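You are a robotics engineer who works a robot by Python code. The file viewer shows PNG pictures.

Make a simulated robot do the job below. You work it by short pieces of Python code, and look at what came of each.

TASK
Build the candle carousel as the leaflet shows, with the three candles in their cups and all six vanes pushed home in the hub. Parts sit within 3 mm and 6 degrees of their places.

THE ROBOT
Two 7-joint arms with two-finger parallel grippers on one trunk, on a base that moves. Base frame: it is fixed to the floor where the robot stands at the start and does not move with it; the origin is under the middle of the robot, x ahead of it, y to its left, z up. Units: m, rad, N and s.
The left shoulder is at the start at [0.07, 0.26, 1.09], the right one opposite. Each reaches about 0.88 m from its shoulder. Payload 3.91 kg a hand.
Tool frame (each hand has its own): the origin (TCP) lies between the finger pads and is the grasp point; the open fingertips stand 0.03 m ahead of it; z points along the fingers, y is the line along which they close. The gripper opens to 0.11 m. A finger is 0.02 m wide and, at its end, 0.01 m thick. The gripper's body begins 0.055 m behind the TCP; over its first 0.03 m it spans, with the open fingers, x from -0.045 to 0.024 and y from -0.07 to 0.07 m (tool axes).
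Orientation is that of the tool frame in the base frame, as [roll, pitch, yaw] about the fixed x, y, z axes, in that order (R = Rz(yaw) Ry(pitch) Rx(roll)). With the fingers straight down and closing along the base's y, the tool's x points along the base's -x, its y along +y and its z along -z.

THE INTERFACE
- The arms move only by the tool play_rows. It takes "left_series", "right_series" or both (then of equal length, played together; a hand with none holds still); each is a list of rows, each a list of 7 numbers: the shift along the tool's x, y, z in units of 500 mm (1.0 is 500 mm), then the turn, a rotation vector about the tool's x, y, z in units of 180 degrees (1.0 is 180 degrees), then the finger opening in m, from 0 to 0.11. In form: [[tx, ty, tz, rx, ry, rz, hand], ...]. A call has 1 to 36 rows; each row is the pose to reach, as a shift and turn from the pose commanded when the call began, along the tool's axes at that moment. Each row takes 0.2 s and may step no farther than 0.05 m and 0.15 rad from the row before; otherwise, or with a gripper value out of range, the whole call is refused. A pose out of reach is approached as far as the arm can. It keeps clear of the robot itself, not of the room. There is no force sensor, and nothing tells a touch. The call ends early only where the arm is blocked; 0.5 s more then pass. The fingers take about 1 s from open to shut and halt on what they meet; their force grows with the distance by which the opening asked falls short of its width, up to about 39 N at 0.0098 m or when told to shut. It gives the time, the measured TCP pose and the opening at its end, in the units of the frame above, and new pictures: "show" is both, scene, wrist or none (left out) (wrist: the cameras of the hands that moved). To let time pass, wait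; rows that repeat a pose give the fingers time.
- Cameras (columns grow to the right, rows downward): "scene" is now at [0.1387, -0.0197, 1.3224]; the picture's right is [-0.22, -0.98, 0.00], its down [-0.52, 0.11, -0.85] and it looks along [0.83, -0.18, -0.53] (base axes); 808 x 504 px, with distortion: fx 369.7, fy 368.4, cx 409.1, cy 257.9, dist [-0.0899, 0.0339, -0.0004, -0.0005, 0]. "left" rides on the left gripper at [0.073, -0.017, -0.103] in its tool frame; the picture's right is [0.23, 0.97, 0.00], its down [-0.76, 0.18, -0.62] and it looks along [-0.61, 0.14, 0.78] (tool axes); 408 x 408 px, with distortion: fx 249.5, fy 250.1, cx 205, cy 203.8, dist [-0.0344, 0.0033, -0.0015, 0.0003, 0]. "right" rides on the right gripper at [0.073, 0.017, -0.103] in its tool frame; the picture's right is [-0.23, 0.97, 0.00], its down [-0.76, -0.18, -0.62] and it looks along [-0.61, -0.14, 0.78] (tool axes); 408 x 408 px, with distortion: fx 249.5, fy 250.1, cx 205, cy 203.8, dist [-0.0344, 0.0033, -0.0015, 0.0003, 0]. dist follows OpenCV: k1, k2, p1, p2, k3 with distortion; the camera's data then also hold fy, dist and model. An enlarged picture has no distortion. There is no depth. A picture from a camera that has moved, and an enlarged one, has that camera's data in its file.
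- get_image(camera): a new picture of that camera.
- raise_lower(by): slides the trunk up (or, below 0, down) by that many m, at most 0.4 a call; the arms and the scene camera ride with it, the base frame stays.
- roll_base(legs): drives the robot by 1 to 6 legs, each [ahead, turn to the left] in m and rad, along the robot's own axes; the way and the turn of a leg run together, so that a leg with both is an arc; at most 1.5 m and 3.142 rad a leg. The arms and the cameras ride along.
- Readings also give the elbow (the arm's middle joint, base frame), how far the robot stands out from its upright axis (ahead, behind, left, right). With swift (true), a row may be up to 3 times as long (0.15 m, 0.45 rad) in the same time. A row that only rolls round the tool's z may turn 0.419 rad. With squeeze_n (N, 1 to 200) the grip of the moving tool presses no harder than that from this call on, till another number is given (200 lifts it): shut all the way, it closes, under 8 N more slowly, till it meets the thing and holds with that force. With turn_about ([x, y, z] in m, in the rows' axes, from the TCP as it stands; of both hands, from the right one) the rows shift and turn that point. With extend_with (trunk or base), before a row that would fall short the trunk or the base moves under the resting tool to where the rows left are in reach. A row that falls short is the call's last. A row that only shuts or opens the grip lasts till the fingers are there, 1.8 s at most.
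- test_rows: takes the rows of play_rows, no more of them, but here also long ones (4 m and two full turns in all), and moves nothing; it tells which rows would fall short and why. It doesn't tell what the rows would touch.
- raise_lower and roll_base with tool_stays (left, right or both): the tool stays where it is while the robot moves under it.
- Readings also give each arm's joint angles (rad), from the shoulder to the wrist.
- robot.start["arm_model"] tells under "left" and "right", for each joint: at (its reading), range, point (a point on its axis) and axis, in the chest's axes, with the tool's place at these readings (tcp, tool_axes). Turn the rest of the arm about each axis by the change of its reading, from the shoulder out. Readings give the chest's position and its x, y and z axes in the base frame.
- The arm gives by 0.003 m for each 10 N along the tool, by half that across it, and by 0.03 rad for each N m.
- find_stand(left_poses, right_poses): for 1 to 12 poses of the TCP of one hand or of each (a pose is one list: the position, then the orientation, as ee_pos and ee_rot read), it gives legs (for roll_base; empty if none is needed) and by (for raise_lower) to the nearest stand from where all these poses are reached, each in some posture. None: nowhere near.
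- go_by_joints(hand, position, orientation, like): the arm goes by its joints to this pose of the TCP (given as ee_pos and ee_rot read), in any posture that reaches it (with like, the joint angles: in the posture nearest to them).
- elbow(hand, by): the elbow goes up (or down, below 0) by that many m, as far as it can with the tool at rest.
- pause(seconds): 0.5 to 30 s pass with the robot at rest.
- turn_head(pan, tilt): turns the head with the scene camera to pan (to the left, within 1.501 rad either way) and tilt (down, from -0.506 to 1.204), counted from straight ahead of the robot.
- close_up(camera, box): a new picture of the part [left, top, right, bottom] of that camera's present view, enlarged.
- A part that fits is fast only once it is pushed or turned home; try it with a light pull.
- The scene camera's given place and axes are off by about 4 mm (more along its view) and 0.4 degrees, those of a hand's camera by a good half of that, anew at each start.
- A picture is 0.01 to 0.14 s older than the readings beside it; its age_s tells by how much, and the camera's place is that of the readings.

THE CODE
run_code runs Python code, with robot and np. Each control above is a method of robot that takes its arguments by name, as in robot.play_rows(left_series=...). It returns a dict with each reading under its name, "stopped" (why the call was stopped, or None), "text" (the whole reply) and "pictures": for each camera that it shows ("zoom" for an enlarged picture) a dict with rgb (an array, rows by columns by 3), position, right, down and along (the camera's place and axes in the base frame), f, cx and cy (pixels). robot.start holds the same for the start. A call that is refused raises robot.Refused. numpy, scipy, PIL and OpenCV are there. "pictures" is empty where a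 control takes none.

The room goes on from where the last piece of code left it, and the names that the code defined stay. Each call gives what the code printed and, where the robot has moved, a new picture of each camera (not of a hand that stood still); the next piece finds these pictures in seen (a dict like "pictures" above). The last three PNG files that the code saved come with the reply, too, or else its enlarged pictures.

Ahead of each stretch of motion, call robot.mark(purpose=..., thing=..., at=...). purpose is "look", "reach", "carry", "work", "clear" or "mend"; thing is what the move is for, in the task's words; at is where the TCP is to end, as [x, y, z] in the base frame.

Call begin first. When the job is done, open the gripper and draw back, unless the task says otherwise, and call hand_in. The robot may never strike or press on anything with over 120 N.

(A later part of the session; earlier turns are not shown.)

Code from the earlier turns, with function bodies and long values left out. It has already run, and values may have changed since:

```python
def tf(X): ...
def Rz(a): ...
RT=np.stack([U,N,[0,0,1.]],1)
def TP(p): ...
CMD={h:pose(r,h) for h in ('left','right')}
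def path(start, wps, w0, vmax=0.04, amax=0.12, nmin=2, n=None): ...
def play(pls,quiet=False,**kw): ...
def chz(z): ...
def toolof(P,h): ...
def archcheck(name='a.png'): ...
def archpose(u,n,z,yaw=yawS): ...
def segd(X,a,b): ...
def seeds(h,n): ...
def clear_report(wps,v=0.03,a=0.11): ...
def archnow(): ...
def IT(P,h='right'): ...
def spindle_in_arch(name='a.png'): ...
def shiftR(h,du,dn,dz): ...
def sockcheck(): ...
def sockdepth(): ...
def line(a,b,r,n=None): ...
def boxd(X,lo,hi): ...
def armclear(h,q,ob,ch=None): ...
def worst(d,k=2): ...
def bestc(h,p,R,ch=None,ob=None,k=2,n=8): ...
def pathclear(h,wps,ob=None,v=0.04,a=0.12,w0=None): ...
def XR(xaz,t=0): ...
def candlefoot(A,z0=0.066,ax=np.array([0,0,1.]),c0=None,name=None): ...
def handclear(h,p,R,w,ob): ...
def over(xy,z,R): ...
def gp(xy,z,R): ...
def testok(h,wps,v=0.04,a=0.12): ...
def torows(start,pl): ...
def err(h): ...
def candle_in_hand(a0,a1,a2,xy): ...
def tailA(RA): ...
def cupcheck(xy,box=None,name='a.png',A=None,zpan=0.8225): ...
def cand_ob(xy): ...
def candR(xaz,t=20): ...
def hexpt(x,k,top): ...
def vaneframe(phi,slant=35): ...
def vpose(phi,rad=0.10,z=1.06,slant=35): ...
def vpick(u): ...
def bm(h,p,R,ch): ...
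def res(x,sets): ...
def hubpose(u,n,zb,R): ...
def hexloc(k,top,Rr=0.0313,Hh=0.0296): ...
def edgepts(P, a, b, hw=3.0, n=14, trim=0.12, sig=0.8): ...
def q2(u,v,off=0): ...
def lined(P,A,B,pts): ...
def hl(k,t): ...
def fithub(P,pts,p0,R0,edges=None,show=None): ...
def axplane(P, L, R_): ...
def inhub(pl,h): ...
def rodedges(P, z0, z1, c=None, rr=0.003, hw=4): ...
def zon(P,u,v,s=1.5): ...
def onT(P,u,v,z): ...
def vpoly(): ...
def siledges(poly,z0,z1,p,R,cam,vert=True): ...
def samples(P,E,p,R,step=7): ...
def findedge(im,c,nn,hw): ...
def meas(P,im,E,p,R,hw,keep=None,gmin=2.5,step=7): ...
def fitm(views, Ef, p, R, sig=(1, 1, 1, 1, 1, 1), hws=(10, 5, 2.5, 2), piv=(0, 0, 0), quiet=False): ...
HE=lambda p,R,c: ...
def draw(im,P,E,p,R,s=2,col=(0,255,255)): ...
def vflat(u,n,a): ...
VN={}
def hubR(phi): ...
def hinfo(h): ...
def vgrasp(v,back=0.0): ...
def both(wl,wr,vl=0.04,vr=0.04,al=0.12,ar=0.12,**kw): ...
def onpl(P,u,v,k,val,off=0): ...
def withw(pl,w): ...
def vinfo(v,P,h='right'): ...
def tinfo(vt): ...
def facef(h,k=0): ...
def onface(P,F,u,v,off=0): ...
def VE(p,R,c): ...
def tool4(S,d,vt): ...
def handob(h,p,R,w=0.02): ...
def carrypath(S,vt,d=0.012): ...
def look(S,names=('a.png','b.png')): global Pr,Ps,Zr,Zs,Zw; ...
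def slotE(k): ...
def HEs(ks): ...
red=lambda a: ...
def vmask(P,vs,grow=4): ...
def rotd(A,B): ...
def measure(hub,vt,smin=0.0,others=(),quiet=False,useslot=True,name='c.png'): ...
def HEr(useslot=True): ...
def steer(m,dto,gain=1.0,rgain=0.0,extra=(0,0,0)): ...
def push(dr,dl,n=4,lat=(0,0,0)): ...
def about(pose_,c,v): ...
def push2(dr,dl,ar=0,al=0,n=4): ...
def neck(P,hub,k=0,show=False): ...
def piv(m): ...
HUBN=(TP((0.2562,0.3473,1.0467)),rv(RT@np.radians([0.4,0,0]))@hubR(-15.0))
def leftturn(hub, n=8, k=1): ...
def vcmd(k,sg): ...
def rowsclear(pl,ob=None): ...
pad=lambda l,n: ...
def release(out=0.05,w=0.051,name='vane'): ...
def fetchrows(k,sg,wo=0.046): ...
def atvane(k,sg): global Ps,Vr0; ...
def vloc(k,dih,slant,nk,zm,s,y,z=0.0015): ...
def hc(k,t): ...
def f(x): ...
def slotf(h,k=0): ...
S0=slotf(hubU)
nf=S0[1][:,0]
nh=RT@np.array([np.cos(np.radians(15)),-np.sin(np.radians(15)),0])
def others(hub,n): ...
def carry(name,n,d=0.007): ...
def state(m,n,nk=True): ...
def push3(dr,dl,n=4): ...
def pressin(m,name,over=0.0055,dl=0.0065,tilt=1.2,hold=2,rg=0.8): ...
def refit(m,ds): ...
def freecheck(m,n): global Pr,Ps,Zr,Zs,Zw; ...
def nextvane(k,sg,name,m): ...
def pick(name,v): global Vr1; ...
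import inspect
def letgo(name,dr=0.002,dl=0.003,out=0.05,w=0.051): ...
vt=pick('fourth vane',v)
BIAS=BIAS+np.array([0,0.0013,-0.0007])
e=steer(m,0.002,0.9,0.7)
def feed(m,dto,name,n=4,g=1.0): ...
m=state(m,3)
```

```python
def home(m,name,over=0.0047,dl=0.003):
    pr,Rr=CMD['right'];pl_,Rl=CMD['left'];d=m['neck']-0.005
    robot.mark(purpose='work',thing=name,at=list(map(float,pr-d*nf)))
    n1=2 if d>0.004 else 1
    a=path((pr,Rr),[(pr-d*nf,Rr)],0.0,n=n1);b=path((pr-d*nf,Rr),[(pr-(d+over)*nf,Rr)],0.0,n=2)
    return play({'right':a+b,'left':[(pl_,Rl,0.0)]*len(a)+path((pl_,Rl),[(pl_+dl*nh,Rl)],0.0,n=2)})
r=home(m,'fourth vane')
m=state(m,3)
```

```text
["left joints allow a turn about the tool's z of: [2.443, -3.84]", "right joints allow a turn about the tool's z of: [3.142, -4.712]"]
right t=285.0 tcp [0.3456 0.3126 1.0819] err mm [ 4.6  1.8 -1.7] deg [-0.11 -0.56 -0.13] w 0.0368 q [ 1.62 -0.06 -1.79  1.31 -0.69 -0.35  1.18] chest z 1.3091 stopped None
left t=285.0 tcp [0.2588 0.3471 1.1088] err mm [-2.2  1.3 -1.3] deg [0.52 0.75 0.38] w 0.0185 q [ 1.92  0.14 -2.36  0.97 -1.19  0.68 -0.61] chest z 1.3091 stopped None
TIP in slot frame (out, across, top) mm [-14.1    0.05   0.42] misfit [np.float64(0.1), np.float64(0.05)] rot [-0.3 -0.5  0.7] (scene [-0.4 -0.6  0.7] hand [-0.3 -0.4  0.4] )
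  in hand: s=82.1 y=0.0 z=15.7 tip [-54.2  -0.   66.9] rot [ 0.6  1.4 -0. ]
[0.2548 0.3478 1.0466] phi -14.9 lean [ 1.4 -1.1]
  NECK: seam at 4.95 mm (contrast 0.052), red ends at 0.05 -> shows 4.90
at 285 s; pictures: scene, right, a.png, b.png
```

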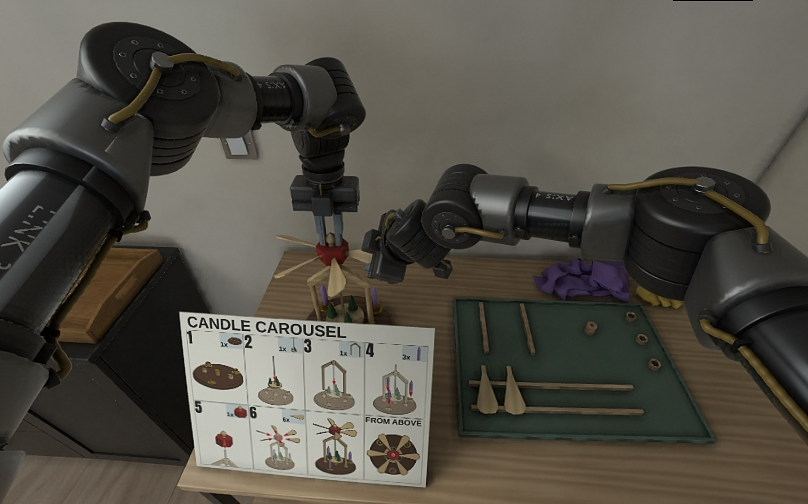

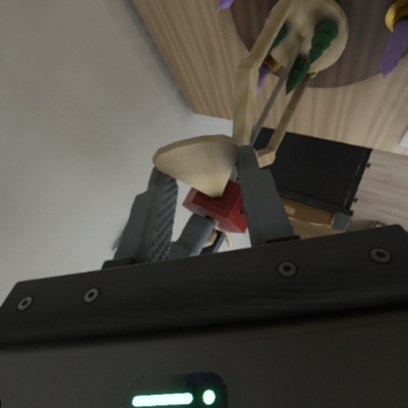

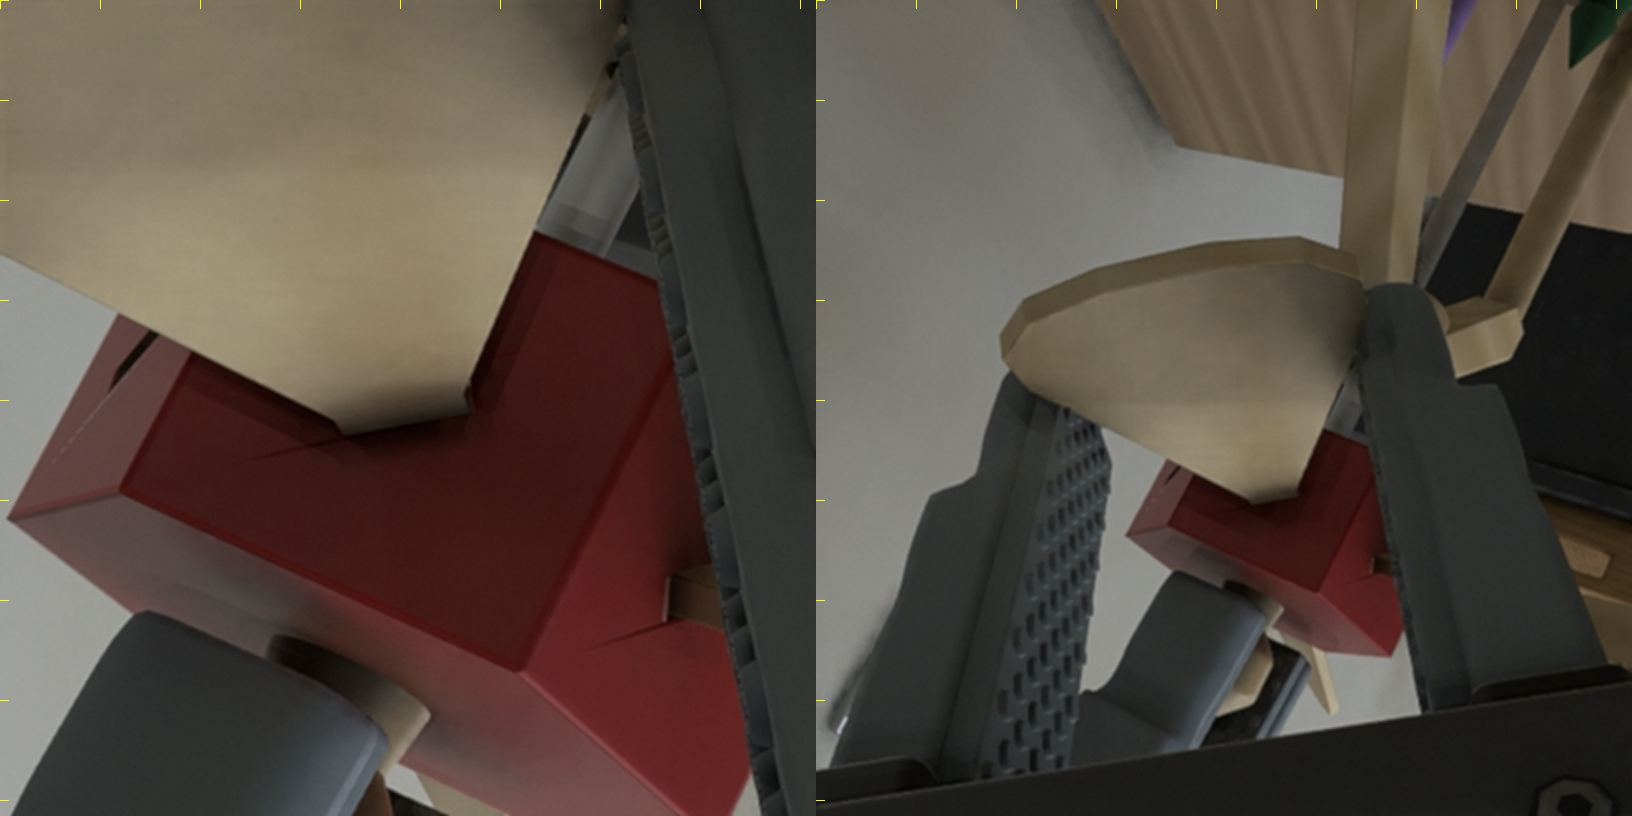

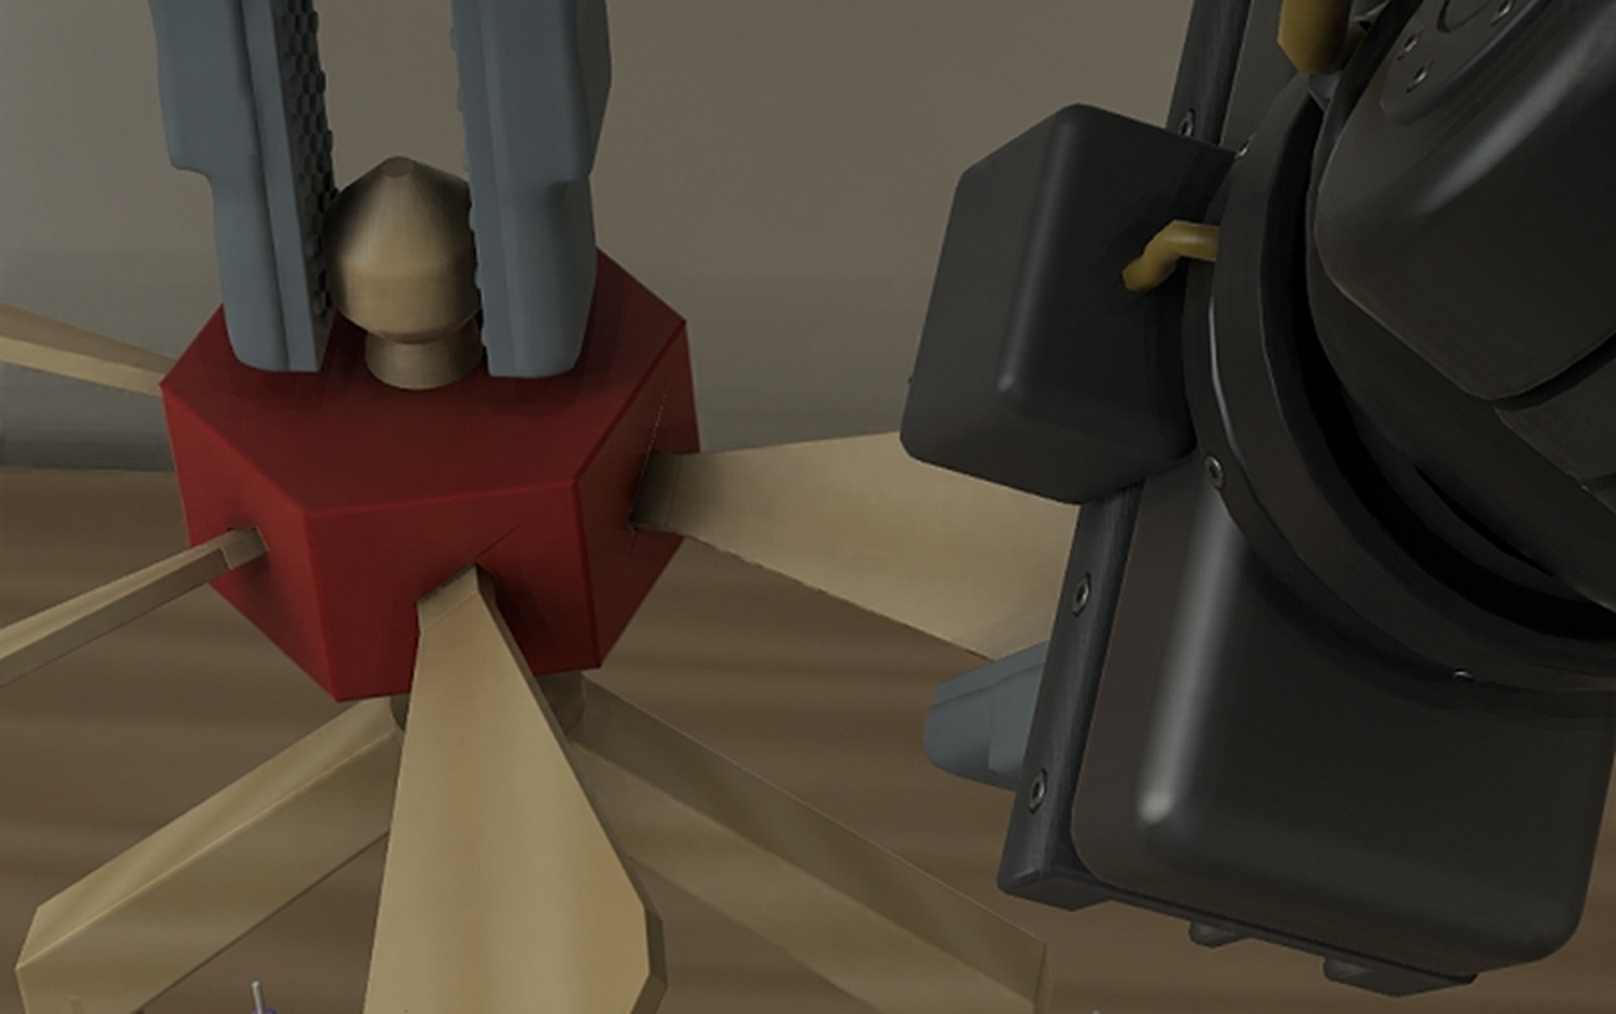

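```python
r=letgo('fourth vane',dr=0.0015,dl=0.002)
m=freecheck(m,3)
```

```text
["left joints allow a turn about the tool's z of: [2.443, -3.84]", "right joints allow a turn about the tool's z of: [2.967, -4.712]"]
TIP in slot frame (out, across, top) mm [-14.21   0.09   0.66] misfit [np.float64(0.1), np.float64(0.05)] rot [-0.1  2.3 -0.5] (scene [-0.2  2.3 -0.5] hand [-0.1  2.3 -0.7] )
[0.2571 0.347  1.0463] phi -15.0 lean [ 1. -1.]
  NECK: seam at 5.40 mm (contrast 0.066), red ends at 0.05 -> shows 5.35
at 287 s; pictures: scene, right, a.png, b.png
```

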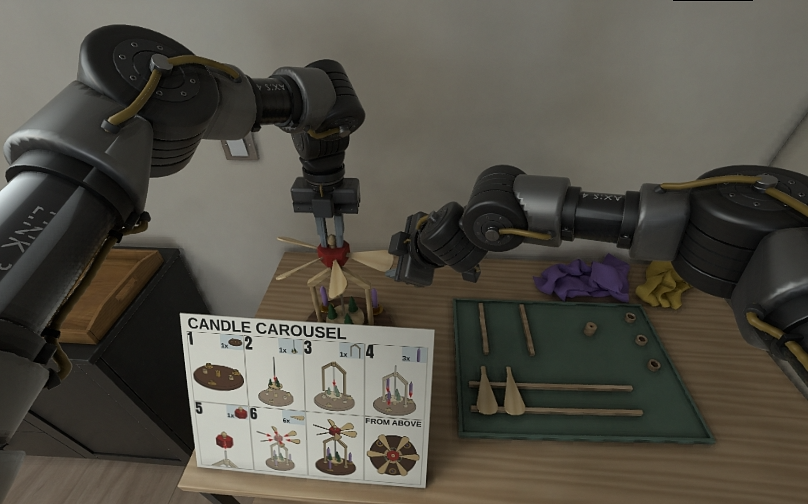

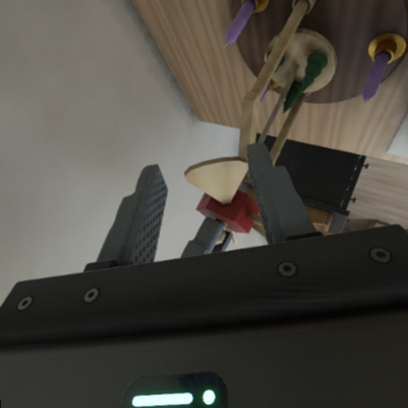

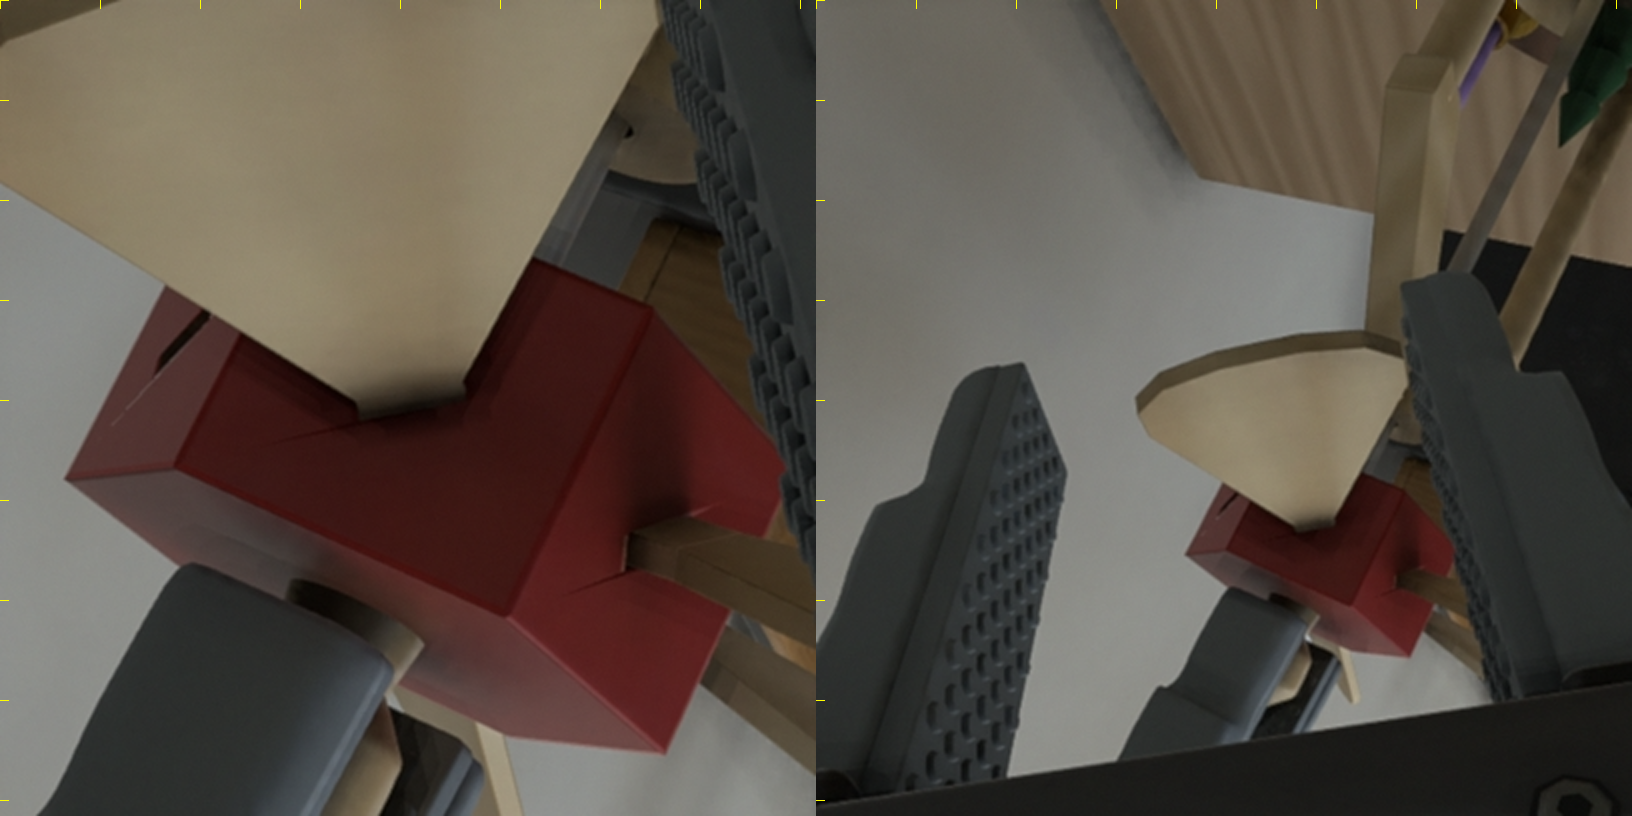

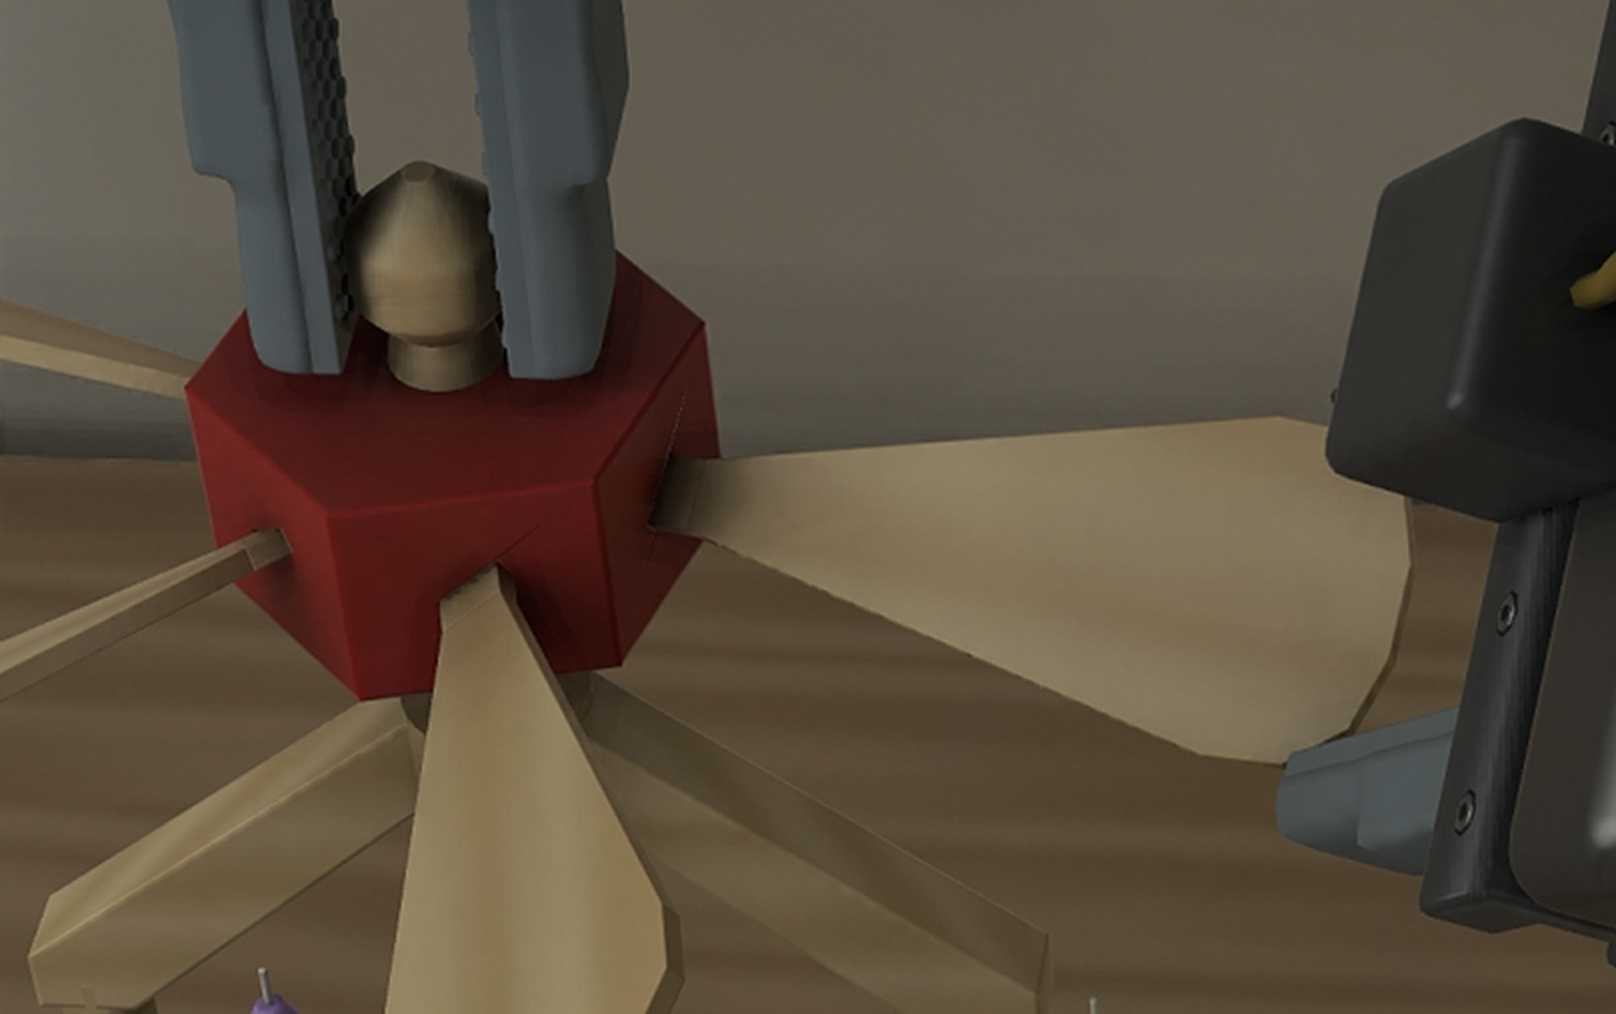

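```python
import types
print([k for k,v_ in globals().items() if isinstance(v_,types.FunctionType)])
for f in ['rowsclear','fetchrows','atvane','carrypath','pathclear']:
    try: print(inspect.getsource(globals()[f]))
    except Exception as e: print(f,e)
pl_,Rl=CMD['left']
print(TP(pl_) if callable(TP) else TP, np.degrees(np.arctan2(*(RT.T@Rl[:,0])[[1,0]])))
```

```text
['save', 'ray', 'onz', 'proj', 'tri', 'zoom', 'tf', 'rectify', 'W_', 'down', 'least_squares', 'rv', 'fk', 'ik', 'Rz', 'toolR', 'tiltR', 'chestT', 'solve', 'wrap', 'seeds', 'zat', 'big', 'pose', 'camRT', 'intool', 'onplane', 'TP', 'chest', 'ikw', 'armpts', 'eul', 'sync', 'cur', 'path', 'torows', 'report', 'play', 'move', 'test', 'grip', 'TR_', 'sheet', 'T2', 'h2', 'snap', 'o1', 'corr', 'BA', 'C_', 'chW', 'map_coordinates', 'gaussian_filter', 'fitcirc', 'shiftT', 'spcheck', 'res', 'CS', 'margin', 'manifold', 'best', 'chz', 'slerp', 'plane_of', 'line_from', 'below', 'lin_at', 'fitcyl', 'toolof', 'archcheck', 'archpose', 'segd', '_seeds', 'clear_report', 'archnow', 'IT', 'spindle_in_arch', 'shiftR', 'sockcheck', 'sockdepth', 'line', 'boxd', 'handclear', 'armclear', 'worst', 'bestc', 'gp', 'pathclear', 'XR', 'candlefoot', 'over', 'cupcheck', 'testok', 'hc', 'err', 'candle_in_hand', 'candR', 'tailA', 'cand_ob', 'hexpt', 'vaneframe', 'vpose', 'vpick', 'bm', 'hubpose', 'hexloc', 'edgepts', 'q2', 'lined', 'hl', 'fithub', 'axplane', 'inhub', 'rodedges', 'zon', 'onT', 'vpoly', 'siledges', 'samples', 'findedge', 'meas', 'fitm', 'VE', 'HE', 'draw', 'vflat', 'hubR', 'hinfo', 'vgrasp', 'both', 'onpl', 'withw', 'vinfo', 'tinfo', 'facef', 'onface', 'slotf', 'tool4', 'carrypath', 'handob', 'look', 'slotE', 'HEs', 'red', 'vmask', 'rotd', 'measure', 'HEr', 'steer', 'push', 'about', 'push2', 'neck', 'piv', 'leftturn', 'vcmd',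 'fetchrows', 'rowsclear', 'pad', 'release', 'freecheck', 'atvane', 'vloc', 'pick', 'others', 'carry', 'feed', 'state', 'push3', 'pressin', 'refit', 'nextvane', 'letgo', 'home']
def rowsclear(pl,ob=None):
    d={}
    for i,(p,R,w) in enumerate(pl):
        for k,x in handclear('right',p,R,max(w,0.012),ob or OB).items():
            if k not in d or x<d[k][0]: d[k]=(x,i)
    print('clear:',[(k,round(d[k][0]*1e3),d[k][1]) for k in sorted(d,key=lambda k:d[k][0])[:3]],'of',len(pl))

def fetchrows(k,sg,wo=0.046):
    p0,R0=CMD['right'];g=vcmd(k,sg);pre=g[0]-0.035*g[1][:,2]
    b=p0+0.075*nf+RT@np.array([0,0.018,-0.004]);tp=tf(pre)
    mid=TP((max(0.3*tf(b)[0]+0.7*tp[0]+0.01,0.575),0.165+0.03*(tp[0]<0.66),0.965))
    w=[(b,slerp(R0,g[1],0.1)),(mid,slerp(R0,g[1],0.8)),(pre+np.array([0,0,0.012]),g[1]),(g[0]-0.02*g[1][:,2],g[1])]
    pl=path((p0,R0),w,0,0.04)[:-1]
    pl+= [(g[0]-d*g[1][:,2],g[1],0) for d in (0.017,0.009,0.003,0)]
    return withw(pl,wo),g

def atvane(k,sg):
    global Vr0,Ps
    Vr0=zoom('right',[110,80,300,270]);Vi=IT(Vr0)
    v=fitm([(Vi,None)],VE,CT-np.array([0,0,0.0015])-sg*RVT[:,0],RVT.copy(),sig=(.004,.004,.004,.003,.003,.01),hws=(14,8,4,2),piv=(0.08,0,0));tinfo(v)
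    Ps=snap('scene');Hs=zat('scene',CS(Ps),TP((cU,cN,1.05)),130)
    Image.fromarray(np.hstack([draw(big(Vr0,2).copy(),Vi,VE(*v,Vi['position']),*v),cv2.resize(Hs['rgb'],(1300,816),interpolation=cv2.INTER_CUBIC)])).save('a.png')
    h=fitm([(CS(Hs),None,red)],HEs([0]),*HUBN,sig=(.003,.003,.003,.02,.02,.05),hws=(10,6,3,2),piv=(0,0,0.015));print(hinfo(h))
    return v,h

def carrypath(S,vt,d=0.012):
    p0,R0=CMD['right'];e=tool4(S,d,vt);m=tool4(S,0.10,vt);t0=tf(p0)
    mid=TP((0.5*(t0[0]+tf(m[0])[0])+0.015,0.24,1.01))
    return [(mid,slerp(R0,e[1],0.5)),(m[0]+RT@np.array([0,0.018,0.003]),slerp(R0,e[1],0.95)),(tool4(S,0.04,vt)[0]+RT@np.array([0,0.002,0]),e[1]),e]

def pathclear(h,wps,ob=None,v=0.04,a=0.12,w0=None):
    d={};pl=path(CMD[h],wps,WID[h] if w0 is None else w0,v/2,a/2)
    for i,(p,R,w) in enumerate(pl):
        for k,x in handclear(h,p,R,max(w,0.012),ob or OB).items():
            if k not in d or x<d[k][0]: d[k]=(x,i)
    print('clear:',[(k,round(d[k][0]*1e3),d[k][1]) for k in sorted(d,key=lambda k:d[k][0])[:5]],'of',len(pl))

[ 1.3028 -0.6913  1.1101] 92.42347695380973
at 287 s; pictures: none, as the robot has not moved
```

```python
pl_,Rl=CMD['left'];c0=HUBN[0]
e=tool4(S0,-0.019,vt)
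for k in (1,2):
    Q=Rz(np.radians(-60*k));ob={'L':handob('left',c0+Q@(pl_-c0),Q@Rl)}
    print(k,{a:round(b*1e3) for a,b in handclear('right',*e,0.05,ob).items()})
print(VN[5][0] if 5 in VN else None, [np.round(tf(VN[k][0]),4) for k in (4,5,6)])
v,hub=nextvane(5,0.083,'fifth vane',m)
```

```text
1 {'L/body': 19}
2 {'L/body': 18}
[ 1.1925 -0.2942  0.8235] [array([0.6863, 0.2464, 0.8235]), array([0.627 , 0.2534, 0.8235]), array([0.5716, 0.2535, 0.8235])]
clear: [('leaflet/body', 35, 7), ('arch/fing', 114, 0), ('spindle/fing', 129, 0)] of 19
every row is in reach
["left joints allow a turn about the tool's z of: [1.571, -4.712]", "right joints allow a turn about the tool's z of: [3.316, -5.934]"]
right t=291.1 tcp [0.6254 0.1664 0.8415] err mm [ 0.8  1.7 -0.9] deg [ 0.22 -0.12  0.07] w 0.0459 q [ 1.16  0.48 -1.98  1.8  -0.49 -1.07  2.31] chest z 1.3117 stopped None
left t=291.1 tcp [0.2554 0.3461 1.1093] err mm [-1.5 -0.3 -0.8] deg [ 0.18 -0.11  0.09] w 0.0185 q [ 1.92  0.16 -2.35  1.01 -1.17  0.65 -1.62] chest z 1.3117 stopped None
  fit n=60 inl=57 mad=0.11 moved [-0.6 -0.5 -1.8] [-0.2  0.2 -0.3]
  in hand: s=82.1 y=0.5 z=16.9 tip [-53.    0.1  69.5] rot [-0.2  0.2 -0.3]
  fit n=73 inl=72 mad=0.05 moved [ 0.4  0.6 -0.7] [0.2 0.  0. ]
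[0.2555 0.3471 1.046 ] phi -15.0 lean [ 0.1 -0.3]
at 291 s; pictures: scene, right, left
```

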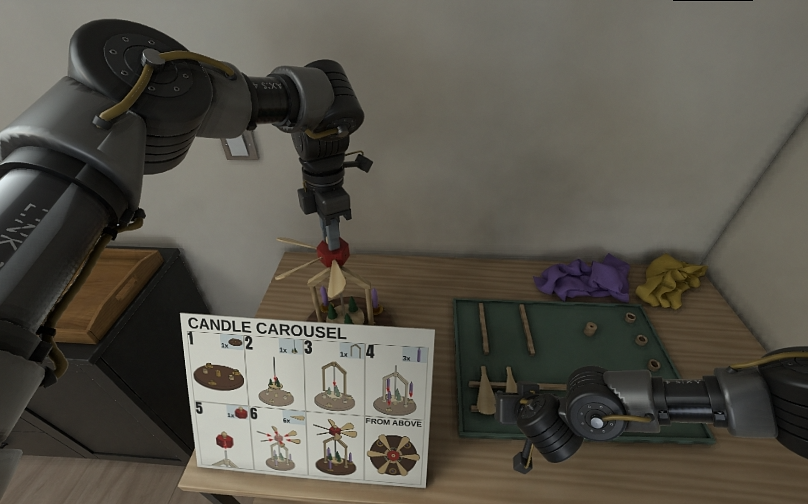

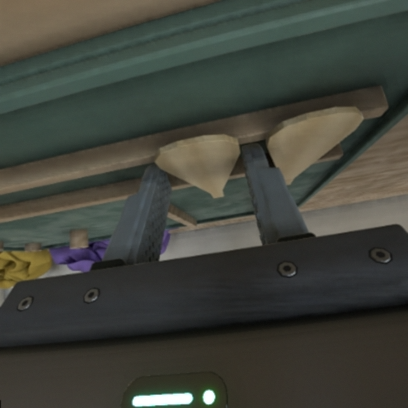

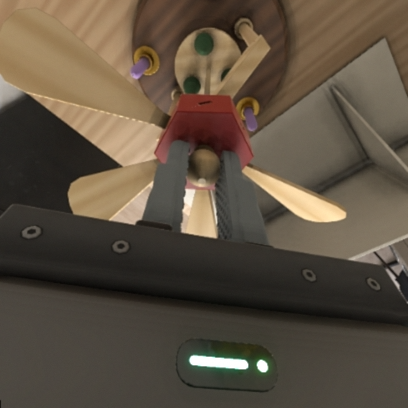

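```python
vt=pick('fifth vane',v)
```

```text
["right joints allow a turn about the tool's z of: [3.491, -5.934]"]
right t=293.5 tcp [0.626  0.1648 0.8817] err mm [ 1.3  0.1 -0.7] deg [ 0.22 -0.12  0.07] w 0.0371 q [ 1.18  0.5  -1.84  1.89 -0.77 -1.09  2.47] chest z 1.3114 stopped None
  fit n=60 inl=54 mad=0.13 moved [-0.4 -0.1  0.5] [0.1 0.  0.2]
  in hand: s=82.9 y=0.1 z=16.3 tip [-53.7  -0.1  69.3] rot [-0.1  0.2 -0.1]
at 294 s; pictures: scene, right, a.png
```

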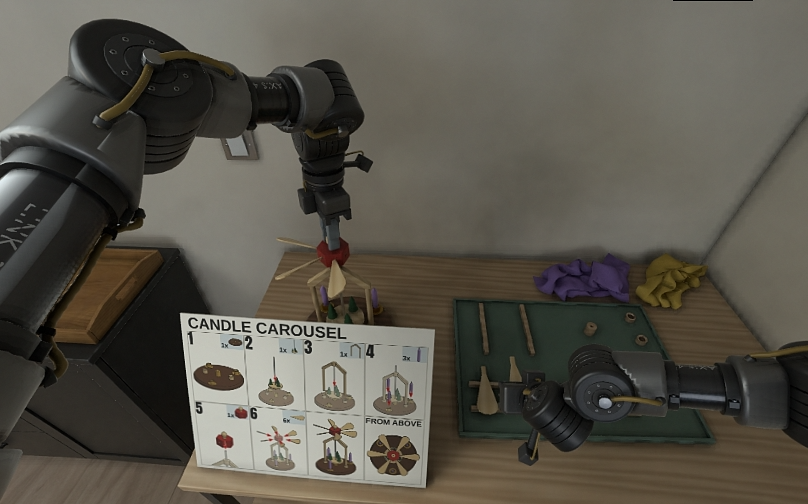

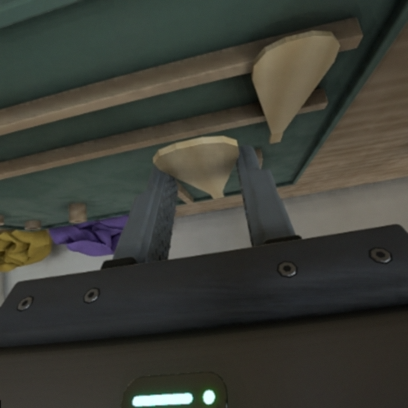

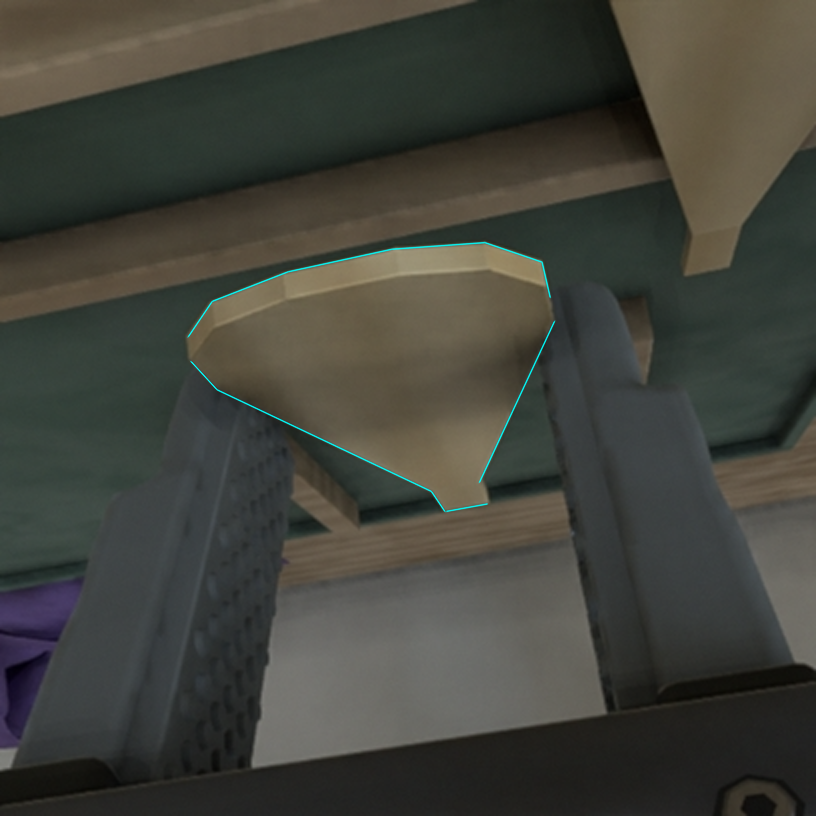

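```python
BIAS=np.array([0.0005,-0.0011,0.0014])
pathclear('right',carrypath((S0[0]+S0[1]@BIAS,S0[1]),vt,0.006),w0=0.037)
```

```text
clear: [('leaflet/body', 38, 16), ('arch/fing', 88, 29), ('spindle/fing', 89, 29), ('trees/fing', 153, 29), ('candC/fing', 172, 29)] of 30
at 294 s; pictures: none, as the robot has not moved
```

```python
m=carry('fifth vane',4,d=0.006)
```

```text
["right joints allow a turn about the tool's z of: [2.967, -4.712]"]
right t=297.2 tcp [0.3655 0.3053 1.0869] err mm [-0.4  0.3 -0.5] deg [0.1  0.18 0.1 ] w 0.0373 q [ 1.67 -0.01 -1.88  1.41 -0.62 -0.34  1.25] chest z 1.3101 stopped None
TIP in slot frame (out, across, top) mm [ 3.7  -0.56 -0.09] misfit [np.float64(0.03), np.float64(0.02)] rot [-0.2  0.   0.6] (scene [-0.3  0.   0.6] hand [-0.2  0.   0.2] )
  in hand: s=82.9 y=0.0 z=16.4 tip [-53.8   0.   69.3] rot [-0.1  0.3  0. ]
[0.2561 0.3469 1.0464] phi -15.0 lean [ 0.1 -0.4]
at 297 s; pictures: scene, right, a.png, b.png
```

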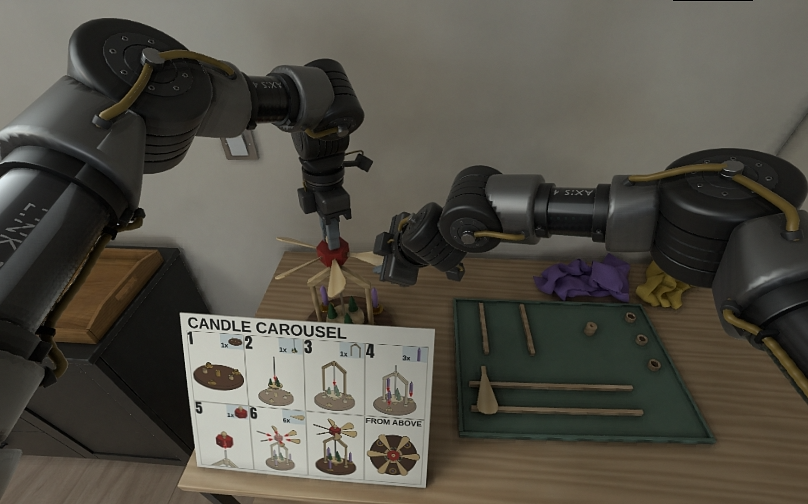

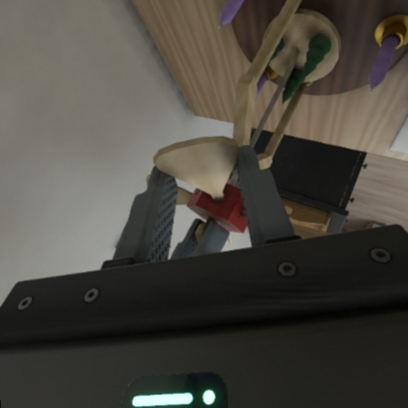

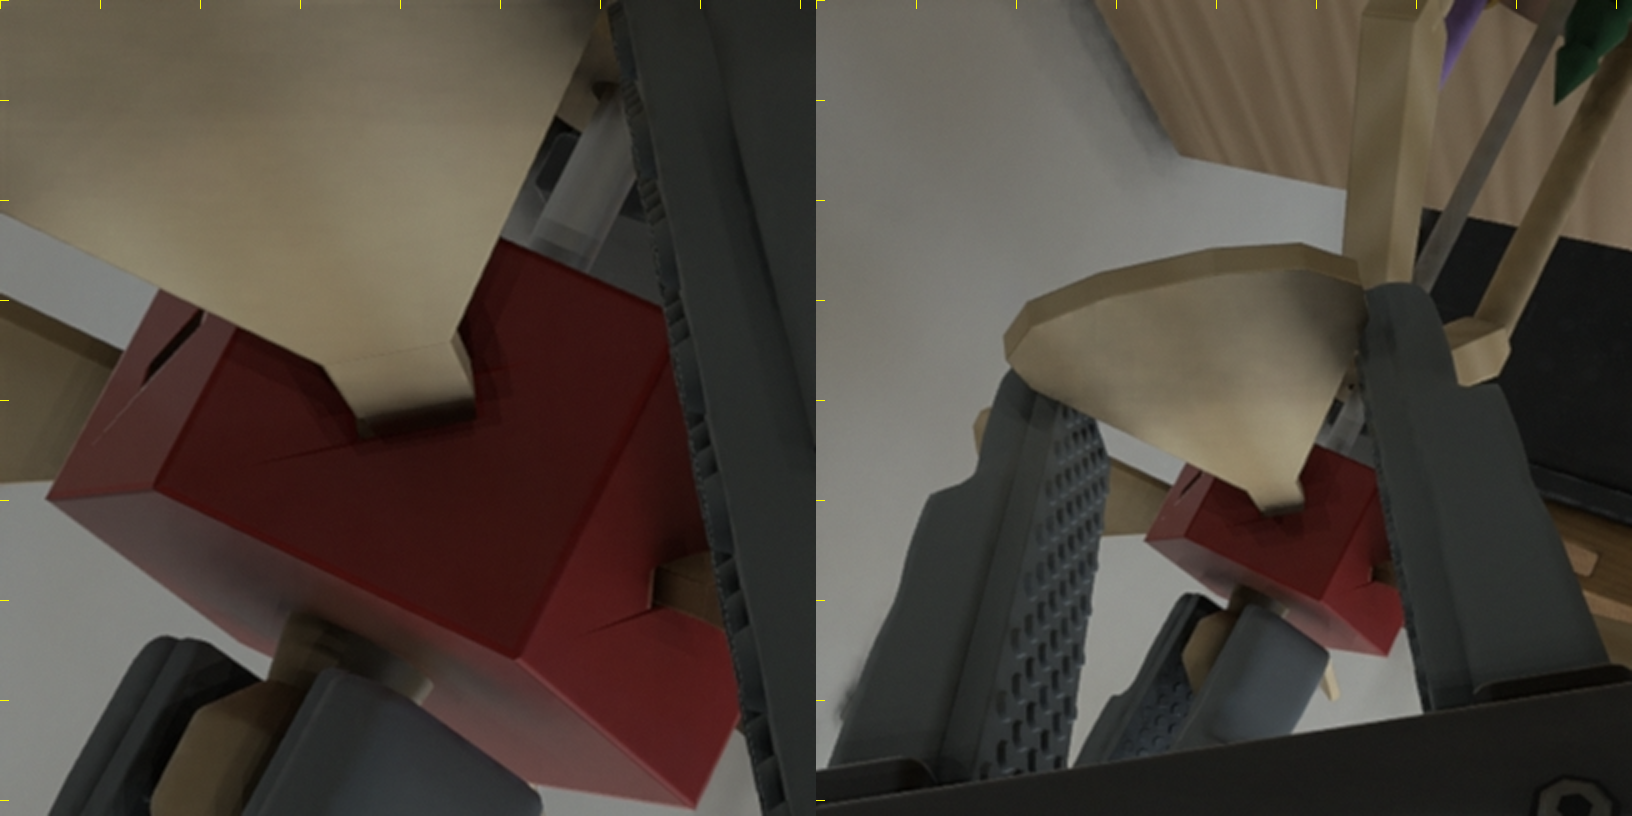

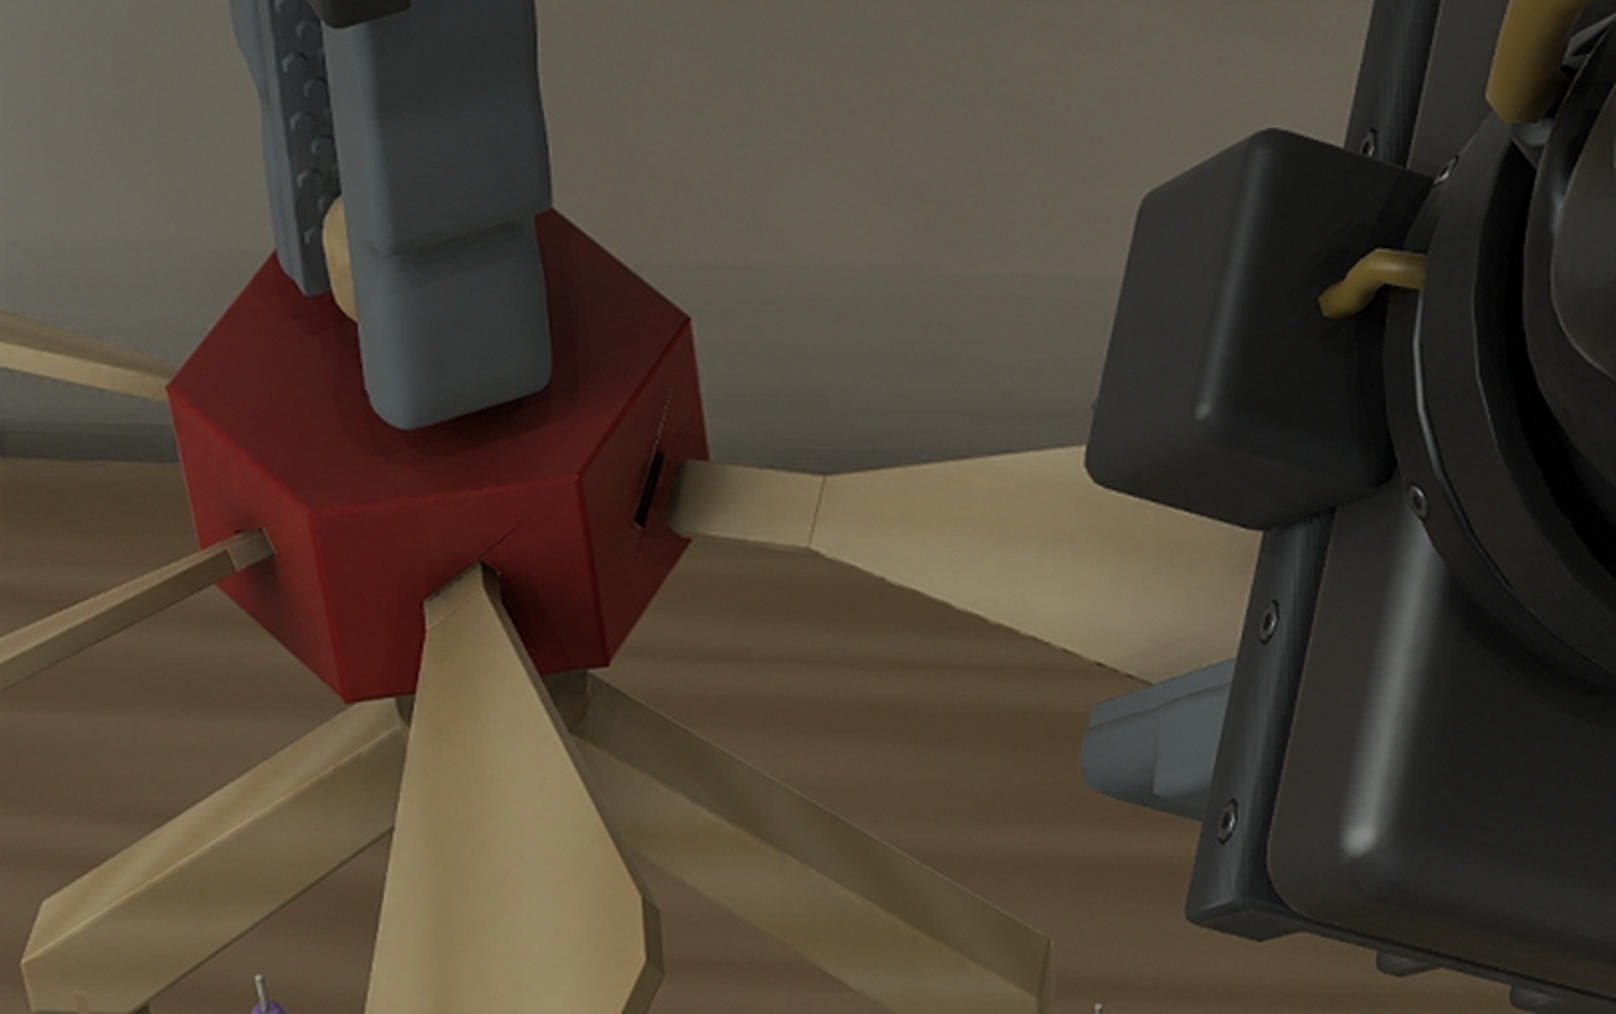

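```python
r=feed(m,-0.009,'fifth vane',g=0.7)
m=state(m,4)
```

```text
["right joints allow a turn about the tool's z of: [3.142, -4.712]"]
right t=298.4 tcp [0.3553 0.3097 1.0842] err mm [ 1.6  1.1 -2.2] deg [-0.06  0.16  0.06] w 0.0373 q [ 1.66 -0.04 -1.88  1.36 -0.63 -0.32  1.24] chest z 1.3101 stopped None
TIP in slot frame (out, across, top) mm [-6.08  0.17  0.37] misfit [np.float64(0.1), np.float64(0.05)] rot [-0.4  1.   0.5] (scene [-0.3  0.9  0.5] hand [-0.4  1.   0.3] )
  in hand: s=82.9 y=0.0 z=16.4 tip [-54.9   0.1  67.9] rot [-0.1  1.5  0.1]
[0.2556 0.3471 1.0462] phi -14.9 lean [ 0.3 -0.4]
  NECK: seam at 13.25 mm (contrast 0.114), red ends at -0.00 -> shows 13.25
at 298 s; pictures: scene, right, a.png, b.png
```

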